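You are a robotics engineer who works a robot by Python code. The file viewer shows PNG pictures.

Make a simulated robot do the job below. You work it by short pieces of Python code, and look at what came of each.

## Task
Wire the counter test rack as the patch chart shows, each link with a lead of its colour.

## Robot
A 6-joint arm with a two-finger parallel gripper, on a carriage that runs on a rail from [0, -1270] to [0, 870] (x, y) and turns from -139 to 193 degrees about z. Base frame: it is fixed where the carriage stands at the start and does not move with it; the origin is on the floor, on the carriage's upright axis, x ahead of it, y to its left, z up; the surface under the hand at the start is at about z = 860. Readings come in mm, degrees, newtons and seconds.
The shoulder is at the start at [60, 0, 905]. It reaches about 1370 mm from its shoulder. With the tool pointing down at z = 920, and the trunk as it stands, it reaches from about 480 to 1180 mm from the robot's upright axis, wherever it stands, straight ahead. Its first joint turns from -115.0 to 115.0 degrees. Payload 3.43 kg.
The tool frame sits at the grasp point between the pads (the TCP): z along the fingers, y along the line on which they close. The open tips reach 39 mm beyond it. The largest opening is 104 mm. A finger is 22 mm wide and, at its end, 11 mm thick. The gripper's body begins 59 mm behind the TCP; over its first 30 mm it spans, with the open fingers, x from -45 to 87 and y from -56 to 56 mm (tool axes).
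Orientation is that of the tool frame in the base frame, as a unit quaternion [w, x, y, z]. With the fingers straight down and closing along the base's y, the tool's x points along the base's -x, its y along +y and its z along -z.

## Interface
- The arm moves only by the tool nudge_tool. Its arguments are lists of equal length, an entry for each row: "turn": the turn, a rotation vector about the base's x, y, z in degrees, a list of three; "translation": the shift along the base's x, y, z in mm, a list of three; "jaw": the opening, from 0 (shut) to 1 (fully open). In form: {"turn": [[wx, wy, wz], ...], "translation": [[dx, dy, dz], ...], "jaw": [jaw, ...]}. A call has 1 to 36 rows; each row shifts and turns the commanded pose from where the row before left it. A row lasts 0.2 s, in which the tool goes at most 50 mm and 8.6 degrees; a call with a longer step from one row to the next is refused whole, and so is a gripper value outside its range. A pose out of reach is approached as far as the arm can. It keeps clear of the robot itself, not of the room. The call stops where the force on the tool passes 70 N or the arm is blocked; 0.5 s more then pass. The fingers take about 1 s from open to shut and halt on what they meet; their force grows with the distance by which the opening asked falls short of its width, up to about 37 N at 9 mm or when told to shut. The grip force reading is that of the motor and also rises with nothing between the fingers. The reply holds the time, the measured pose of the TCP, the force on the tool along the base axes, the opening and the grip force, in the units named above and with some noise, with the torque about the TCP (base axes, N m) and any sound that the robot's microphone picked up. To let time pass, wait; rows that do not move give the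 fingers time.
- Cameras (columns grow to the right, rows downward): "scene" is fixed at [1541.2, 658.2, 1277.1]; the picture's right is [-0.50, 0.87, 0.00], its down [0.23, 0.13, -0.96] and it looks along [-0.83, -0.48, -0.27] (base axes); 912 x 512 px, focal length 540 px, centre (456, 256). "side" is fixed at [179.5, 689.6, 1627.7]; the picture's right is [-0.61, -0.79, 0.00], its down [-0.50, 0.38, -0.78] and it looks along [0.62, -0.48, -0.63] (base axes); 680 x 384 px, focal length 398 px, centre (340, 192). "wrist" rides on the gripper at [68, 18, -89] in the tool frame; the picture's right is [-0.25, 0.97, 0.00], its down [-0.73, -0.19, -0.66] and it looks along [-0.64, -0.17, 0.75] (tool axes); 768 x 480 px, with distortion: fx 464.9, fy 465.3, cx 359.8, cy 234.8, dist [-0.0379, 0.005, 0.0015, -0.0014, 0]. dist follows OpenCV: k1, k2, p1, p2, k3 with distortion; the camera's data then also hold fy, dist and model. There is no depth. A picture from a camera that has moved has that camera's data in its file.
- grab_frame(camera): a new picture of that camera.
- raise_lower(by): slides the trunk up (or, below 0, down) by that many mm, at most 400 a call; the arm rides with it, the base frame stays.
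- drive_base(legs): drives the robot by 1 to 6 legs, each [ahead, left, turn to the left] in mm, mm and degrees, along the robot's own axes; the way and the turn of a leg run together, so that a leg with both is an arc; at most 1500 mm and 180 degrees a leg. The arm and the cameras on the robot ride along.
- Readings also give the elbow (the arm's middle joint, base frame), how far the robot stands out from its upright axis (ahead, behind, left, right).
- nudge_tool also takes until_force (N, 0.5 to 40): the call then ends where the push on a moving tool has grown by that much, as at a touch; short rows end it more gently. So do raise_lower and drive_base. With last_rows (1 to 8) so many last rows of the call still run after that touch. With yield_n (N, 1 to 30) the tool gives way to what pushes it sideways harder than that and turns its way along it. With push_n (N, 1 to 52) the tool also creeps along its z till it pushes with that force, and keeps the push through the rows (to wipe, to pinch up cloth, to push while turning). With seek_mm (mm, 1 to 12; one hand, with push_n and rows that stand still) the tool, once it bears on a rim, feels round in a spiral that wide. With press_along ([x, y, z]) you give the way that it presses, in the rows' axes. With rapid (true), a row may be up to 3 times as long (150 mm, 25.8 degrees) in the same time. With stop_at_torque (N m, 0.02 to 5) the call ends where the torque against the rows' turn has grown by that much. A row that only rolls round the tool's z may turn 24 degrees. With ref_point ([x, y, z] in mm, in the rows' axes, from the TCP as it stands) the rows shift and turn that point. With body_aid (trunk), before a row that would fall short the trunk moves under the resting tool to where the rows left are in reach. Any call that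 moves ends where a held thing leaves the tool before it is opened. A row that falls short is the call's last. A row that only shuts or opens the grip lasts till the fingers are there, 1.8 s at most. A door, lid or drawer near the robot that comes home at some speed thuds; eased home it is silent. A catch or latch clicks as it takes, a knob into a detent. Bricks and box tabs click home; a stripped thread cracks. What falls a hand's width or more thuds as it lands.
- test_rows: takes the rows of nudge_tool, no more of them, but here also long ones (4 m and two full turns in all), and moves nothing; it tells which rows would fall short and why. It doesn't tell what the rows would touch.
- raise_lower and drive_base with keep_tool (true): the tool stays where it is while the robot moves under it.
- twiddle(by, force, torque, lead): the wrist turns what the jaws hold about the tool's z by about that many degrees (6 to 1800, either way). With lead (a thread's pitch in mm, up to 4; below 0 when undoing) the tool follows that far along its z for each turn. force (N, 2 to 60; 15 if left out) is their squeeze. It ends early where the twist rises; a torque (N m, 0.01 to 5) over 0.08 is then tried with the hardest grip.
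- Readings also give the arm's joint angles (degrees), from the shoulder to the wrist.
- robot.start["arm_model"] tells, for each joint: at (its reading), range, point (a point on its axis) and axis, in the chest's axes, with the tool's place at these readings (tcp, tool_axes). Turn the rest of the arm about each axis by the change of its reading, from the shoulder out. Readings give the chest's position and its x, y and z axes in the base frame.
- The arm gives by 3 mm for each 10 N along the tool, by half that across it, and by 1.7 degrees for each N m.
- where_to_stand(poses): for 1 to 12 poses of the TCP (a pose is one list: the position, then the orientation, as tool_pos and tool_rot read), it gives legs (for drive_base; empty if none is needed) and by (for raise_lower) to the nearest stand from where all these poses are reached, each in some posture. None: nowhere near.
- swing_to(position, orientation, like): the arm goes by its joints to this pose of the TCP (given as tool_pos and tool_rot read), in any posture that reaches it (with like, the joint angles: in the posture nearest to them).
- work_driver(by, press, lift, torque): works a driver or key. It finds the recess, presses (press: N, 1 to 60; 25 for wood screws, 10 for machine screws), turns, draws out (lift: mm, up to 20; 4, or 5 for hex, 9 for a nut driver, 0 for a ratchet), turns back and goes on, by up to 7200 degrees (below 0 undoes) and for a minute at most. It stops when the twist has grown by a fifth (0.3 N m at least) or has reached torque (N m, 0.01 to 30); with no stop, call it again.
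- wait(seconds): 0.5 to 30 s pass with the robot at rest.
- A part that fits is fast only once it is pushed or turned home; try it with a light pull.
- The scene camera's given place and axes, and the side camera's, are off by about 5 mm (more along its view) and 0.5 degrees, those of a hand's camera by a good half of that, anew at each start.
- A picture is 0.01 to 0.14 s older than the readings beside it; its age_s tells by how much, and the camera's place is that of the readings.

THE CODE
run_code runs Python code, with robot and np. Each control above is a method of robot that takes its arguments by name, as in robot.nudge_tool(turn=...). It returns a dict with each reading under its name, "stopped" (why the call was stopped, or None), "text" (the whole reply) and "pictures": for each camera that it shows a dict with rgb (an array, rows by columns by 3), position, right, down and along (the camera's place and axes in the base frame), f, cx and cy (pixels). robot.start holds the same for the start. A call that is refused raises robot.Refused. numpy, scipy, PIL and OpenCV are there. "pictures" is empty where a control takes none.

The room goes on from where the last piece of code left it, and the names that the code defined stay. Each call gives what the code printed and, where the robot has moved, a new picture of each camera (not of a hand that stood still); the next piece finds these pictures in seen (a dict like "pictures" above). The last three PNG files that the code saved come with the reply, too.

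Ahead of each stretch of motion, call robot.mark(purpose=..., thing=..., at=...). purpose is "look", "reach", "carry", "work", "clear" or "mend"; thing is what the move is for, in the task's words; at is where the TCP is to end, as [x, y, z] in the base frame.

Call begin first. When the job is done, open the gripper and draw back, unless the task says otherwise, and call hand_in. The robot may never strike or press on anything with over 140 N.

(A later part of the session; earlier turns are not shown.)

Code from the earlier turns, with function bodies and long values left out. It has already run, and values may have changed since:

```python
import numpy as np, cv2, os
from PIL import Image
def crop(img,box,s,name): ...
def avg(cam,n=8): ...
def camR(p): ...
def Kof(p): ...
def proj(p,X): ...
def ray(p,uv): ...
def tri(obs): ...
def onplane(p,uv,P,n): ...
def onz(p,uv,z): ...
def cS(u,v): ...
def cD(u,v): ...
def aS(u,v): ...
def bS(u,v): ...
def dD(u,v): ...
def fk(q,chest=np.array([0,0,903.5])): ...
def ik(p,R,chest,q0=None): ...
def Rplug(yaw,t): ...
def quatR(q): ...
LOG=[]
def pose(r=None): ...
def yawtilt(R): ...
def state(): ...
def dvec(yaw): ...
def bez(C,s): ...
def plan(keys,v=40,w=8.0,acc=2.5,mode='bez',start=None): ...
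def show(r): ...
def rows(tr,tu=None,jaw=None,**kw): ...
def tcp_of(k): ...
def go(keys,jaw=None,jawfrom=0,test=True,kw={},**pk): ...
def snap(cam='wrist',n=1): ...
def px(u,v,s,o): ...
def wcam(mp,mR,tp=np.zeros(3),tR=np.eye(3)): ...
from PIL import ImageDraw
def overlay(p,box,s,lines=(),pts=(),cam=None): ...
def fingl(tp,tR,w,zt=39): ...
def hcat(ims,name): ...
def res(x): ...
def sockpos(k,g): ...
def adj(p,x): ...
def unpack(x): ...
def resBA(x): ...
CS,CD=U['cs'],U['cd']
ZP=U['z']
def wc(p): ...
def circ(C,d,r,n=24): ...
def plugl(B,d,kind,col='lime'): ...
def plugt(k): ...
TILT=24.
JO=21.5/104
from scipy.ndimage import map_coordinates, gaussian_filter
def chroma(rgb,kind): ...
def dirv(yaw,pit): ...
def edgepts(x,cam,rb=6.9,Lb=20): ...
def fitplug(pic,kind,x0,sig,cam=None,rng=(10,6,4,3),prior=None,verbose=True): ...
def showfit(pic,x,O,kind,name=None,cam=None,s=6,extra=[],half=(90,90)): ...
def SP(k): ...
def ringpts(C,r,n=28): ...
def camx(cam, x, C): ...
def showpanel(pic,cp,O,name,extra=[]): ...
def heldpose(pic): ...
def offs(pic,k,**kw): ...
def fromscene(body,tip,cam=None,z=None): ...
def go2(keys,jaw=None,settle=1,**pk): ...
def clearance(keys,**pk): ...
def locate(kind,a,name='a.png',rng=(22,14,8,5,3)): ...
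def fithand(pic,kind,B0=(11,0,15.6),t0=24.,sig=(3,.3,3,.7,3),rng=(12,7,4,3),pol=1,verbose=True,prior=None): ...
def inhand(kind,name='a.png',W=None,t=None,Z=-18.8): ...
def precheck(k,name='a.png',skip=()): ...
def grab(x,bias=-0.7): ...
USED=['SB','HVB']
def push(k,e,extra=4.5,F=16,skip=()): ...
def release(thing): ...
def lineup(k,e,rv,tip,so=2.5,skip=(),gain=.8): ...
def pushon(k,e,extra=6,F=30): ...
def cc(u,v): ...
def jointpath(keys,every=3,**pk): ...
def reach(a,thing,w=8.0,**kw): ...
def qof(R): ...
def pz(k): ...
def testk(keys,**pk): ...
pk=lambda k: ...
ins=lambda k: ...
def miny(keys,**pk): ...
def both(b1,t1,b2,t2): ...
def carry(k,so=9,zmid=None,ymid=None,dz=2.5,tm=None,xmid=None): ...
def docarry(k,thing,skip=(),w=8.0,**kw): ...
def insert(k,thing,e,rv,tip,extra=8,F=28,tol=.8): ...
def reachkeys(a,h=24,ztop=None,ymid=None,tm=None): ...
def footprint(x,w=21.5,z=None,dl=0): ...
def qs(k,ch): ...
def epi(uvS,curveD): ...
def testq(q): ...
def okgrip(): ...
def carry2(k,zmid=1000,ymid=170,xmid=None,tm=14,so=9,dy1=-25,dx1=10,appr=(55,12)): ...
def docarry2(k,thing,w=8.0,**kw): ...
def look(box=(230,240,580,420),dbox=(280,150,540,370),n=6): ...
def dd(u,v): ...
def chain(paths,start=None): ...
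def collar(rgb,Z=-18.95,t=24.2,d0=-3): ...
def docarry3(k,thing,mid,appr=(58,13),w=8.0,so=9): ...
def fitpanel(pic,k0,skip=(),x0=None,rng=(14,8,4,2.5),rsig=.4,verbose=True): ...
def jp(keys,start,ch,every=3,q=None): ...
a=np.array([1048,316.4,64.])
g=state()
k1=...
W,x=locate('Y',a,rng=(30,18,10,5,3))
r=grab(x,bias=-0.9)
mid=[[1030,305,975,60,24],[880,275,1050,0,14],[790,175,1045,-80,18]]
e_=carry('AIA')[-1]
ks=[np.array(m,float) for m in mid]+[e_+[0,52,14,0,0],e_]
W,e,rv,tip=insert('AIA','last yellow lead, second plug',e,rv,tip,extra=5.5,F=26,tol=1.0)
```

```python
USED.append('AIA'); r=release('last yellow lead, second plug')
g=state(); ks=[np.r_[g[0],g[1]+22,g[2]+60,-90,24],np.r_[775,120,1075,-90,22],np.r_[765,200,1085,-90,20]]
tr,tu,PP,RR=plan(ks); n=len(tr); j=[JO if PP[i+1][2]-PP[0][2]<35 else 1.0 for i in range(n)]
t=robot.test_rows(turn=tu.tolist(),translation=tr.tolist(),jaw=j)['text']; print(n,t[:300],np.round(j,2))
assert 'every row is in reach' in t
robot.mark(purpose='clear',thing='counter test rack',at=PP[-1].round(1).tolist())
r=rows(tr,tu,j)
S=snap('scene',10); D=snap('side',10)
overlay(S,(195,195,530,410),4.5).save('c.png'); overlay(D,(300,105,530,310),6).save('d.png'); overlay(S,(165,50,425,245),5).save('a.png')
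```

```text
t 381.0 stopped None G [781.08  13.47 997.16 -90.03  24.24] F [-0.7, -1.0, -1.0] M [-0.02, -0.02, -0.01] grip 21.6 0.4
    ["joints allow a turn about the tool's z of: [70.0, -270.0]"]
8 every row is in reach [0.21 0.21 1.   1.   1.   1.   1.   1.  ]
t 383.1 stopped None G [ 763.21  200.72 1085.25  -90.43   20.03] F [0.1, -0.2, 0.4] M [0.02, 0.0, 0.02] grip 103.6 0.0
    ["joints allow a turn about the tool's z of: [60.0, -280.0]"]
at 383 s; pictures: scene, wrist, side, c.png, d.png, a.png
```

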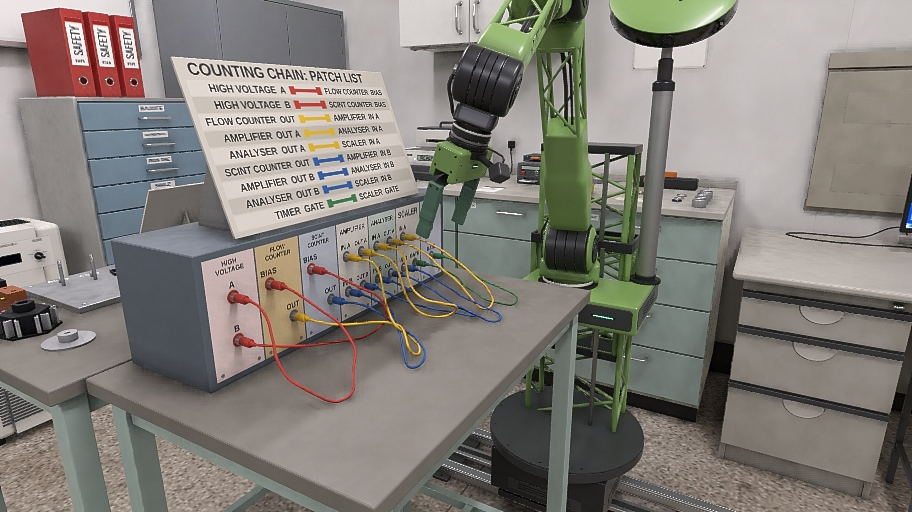

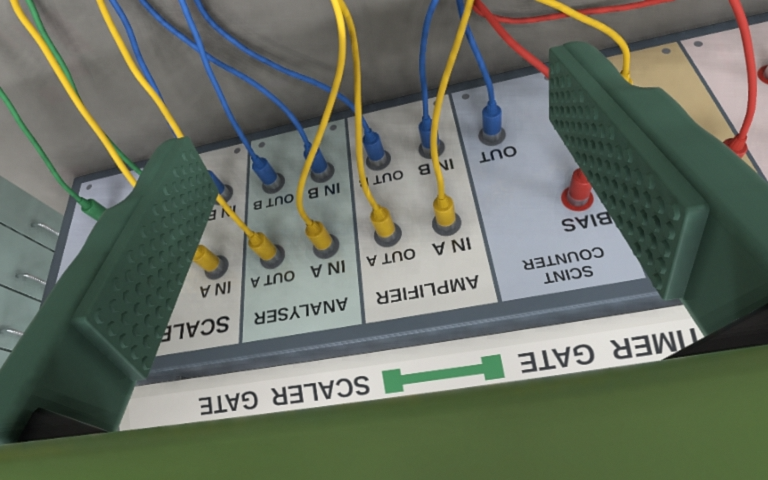

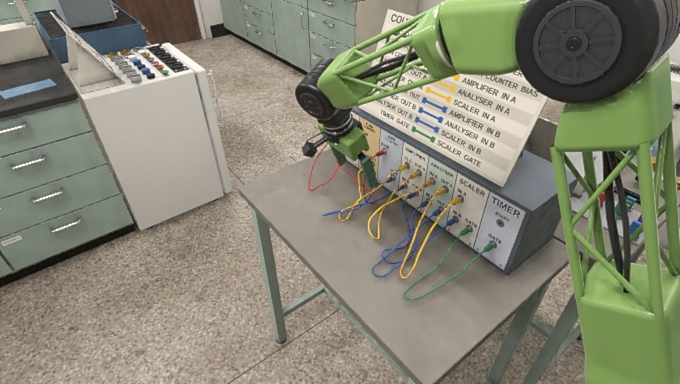

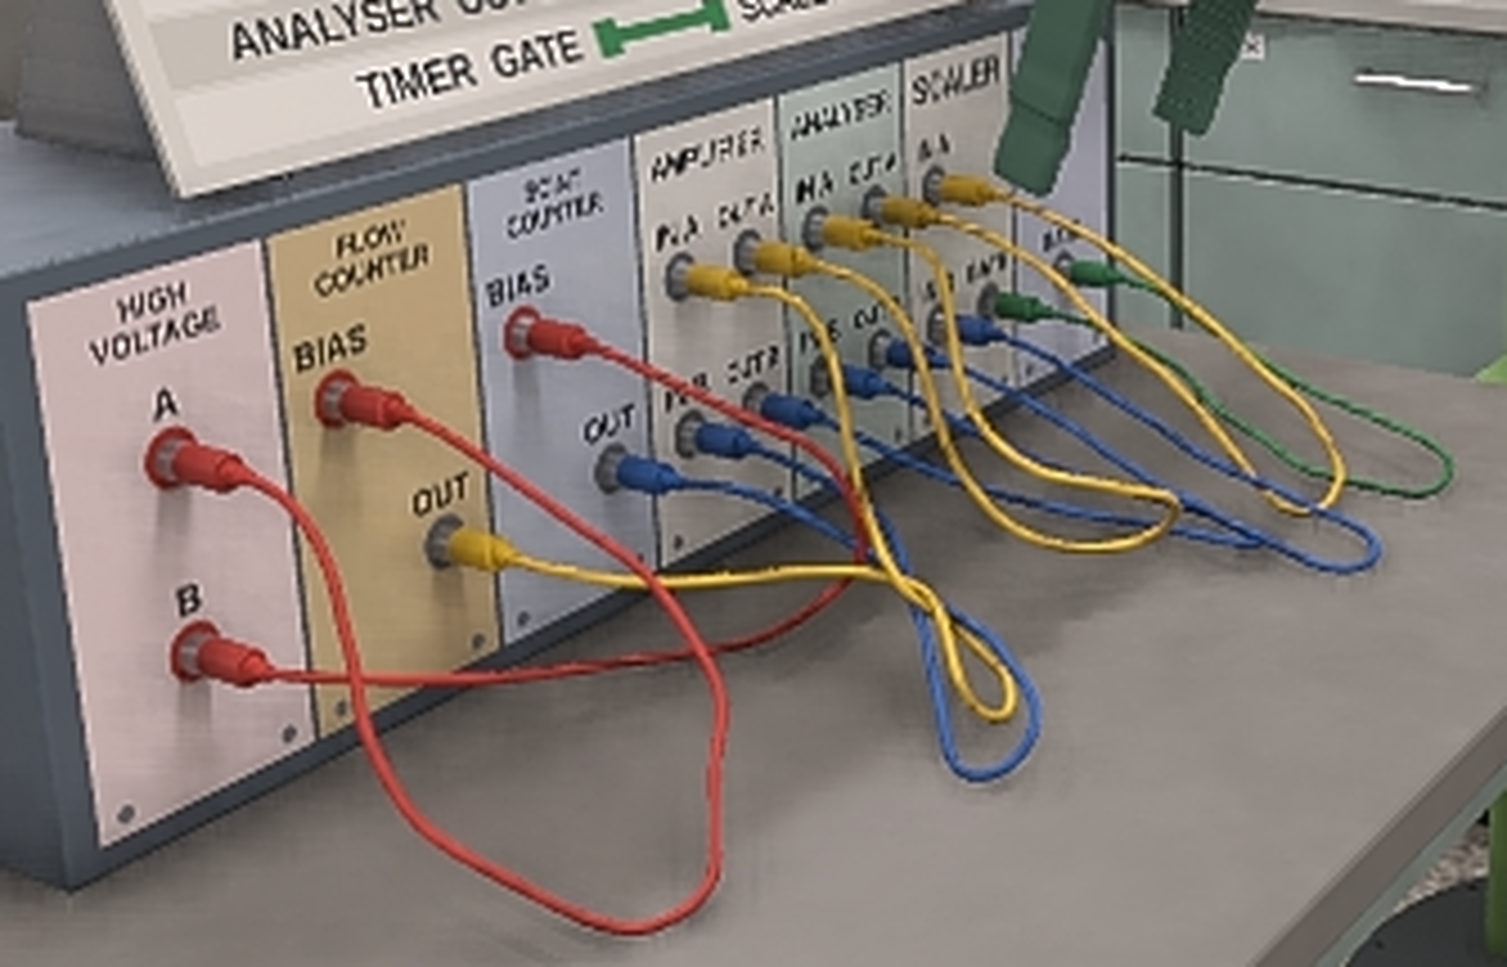

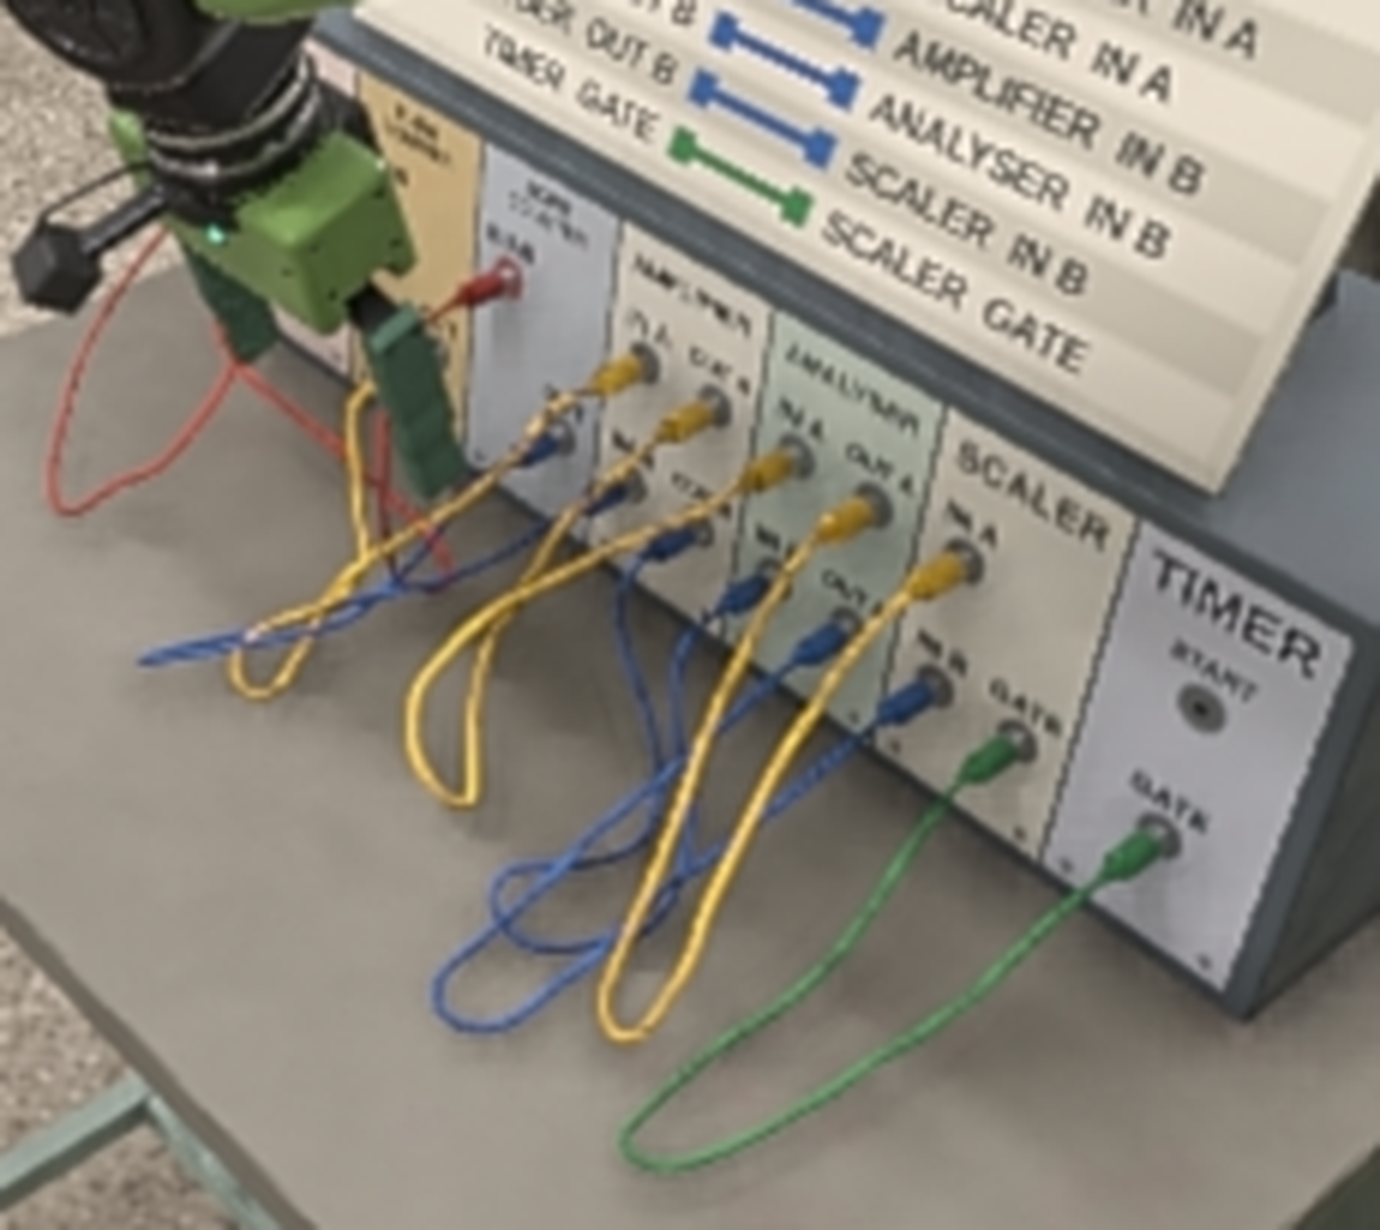

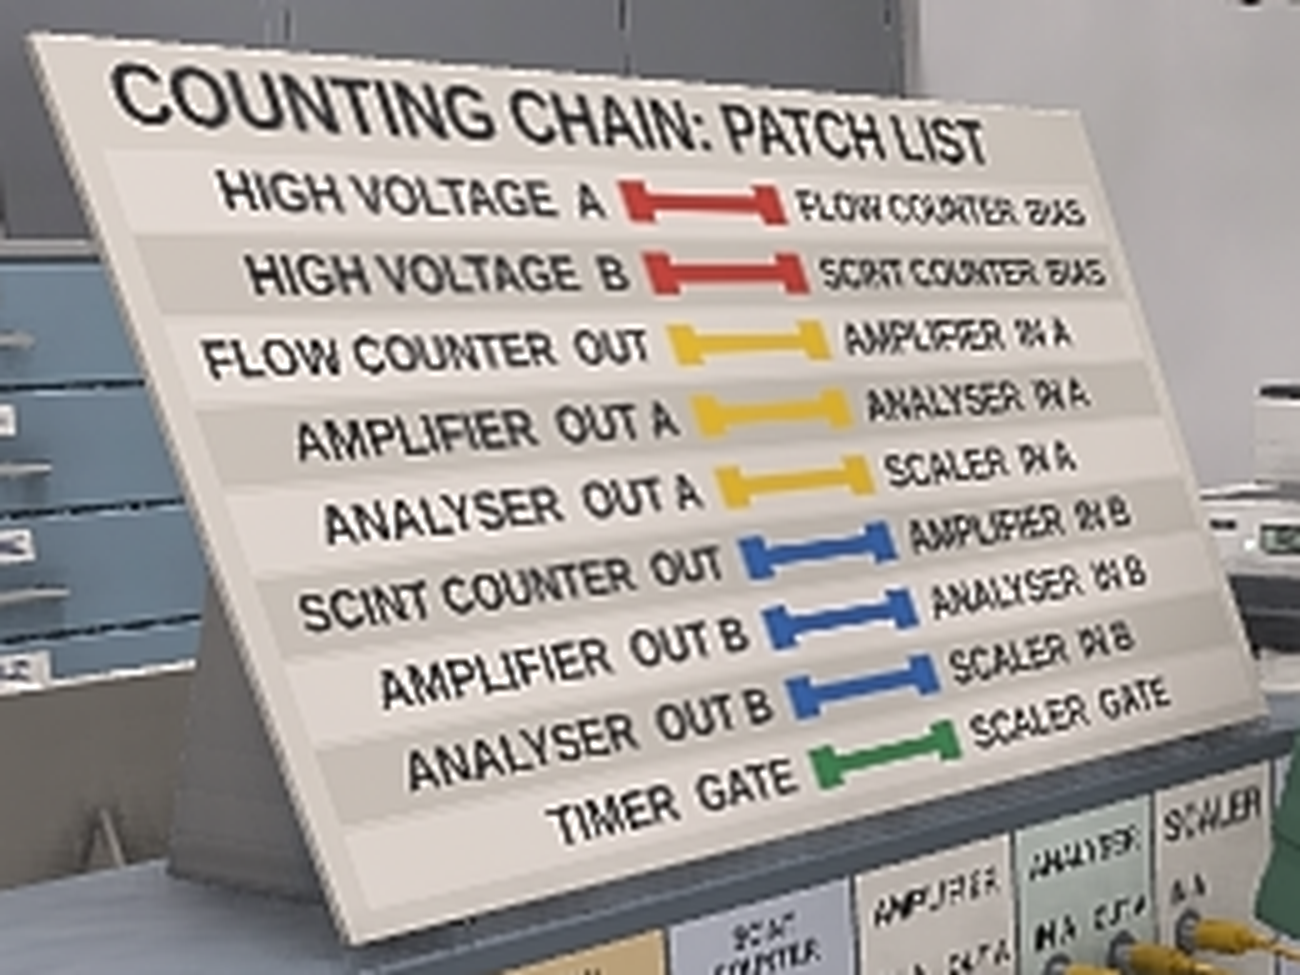

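```python
tiles=[]
for k in ['HVA','HVB','FB','SB','FO','SO','AIA','AIB','AOA','AOB','NIA','NIB','NOA','NOB','CIA','CIB','CG','TG']:
    B=SP(k)+[0,28,0]; c=proj(CS,SP(k)+[0,16,0]).round().astype(int); box=(c[0]-17,c[1]-11,c[0]+17,c[1]+11)
    L=plugl(B,np.array([0,-1.,0]),'Y')[:3]
    im=overlay(S,box,8,L,cam=CS); ImageDraw.Draw(im).text((4,4),k,fill='black'); tiles.append(im)
w_,h_=tiles[0].size; M=Image.new('RGB',(w_*6,h_*3))
for i,t_ in enumerate(tiles): M.paste(t_,((i%6)*w_,(i//6)*h_))
M.save('a.png')
s0=np.asarray(robot.start['pictures']['scene']['rgb'],float); df=np.abs(gaussian_filter(s0-np.asarray(S['rgb'],float),(1,1,0))).max(-1)
Image.fromarray(np.clip(df*4,0,255).astype(np.uint8)).save('b.png')
print(len(USED),sum('snap' in r_['text'] for r_ in LOG),[r_['text'].split('heard:')[1].split('\n')[0] for r_ in LOG if 'heard' in r_['text'] and 'snap' not in r_['text']], max(np.linalg.norm(r_['wrist_force']) for r_ in LOG))
```

```text
18 18 [] 24.027276166889994
at 383 s; pictures: a.png, b.png
```

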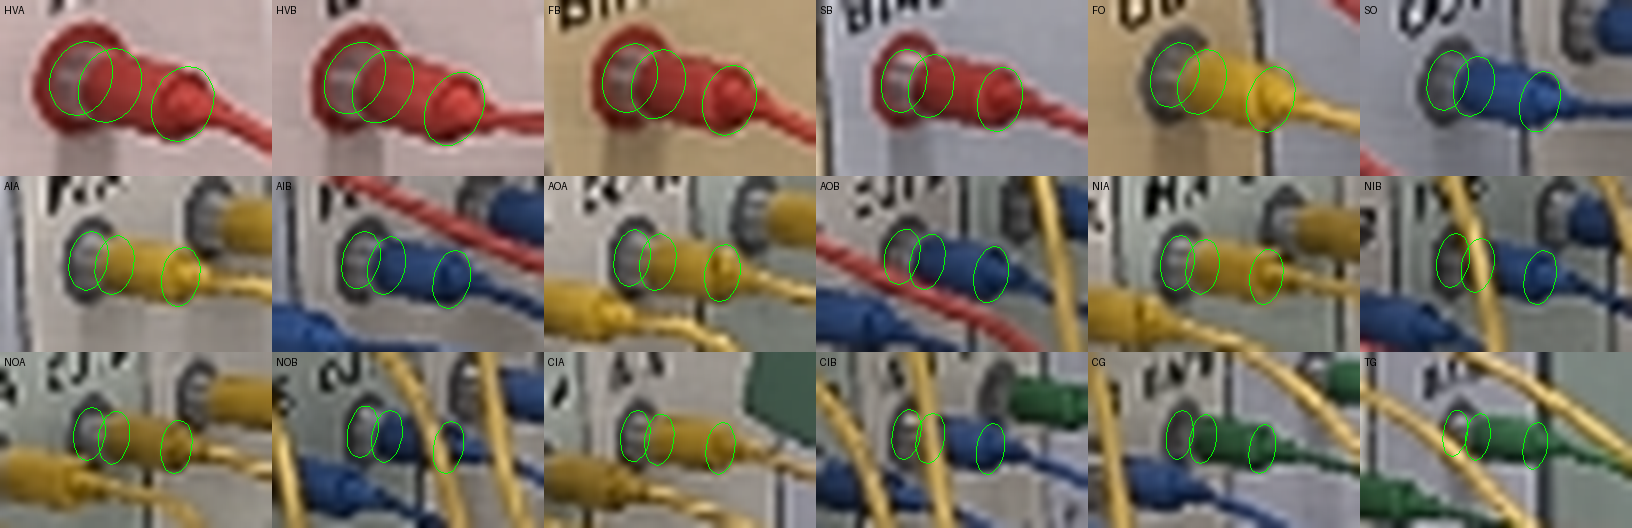

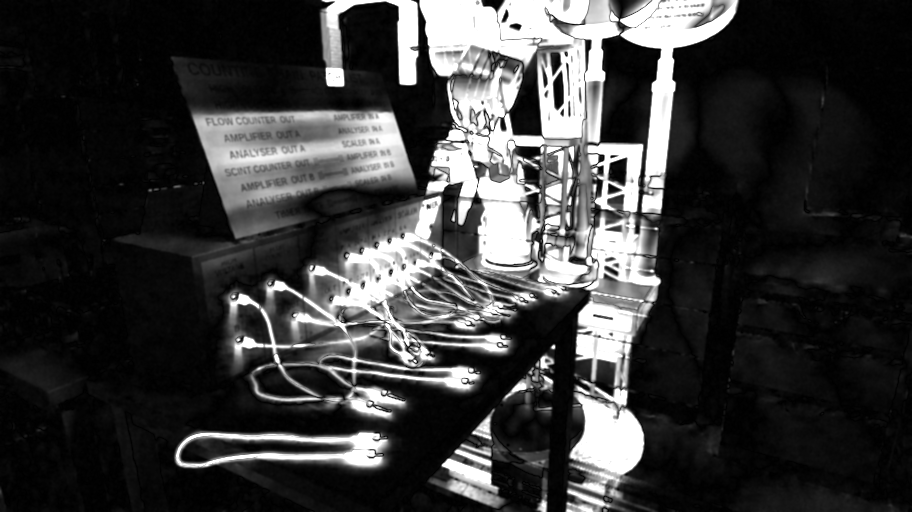

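Request:
hand_in()

```text
Handed in.
```

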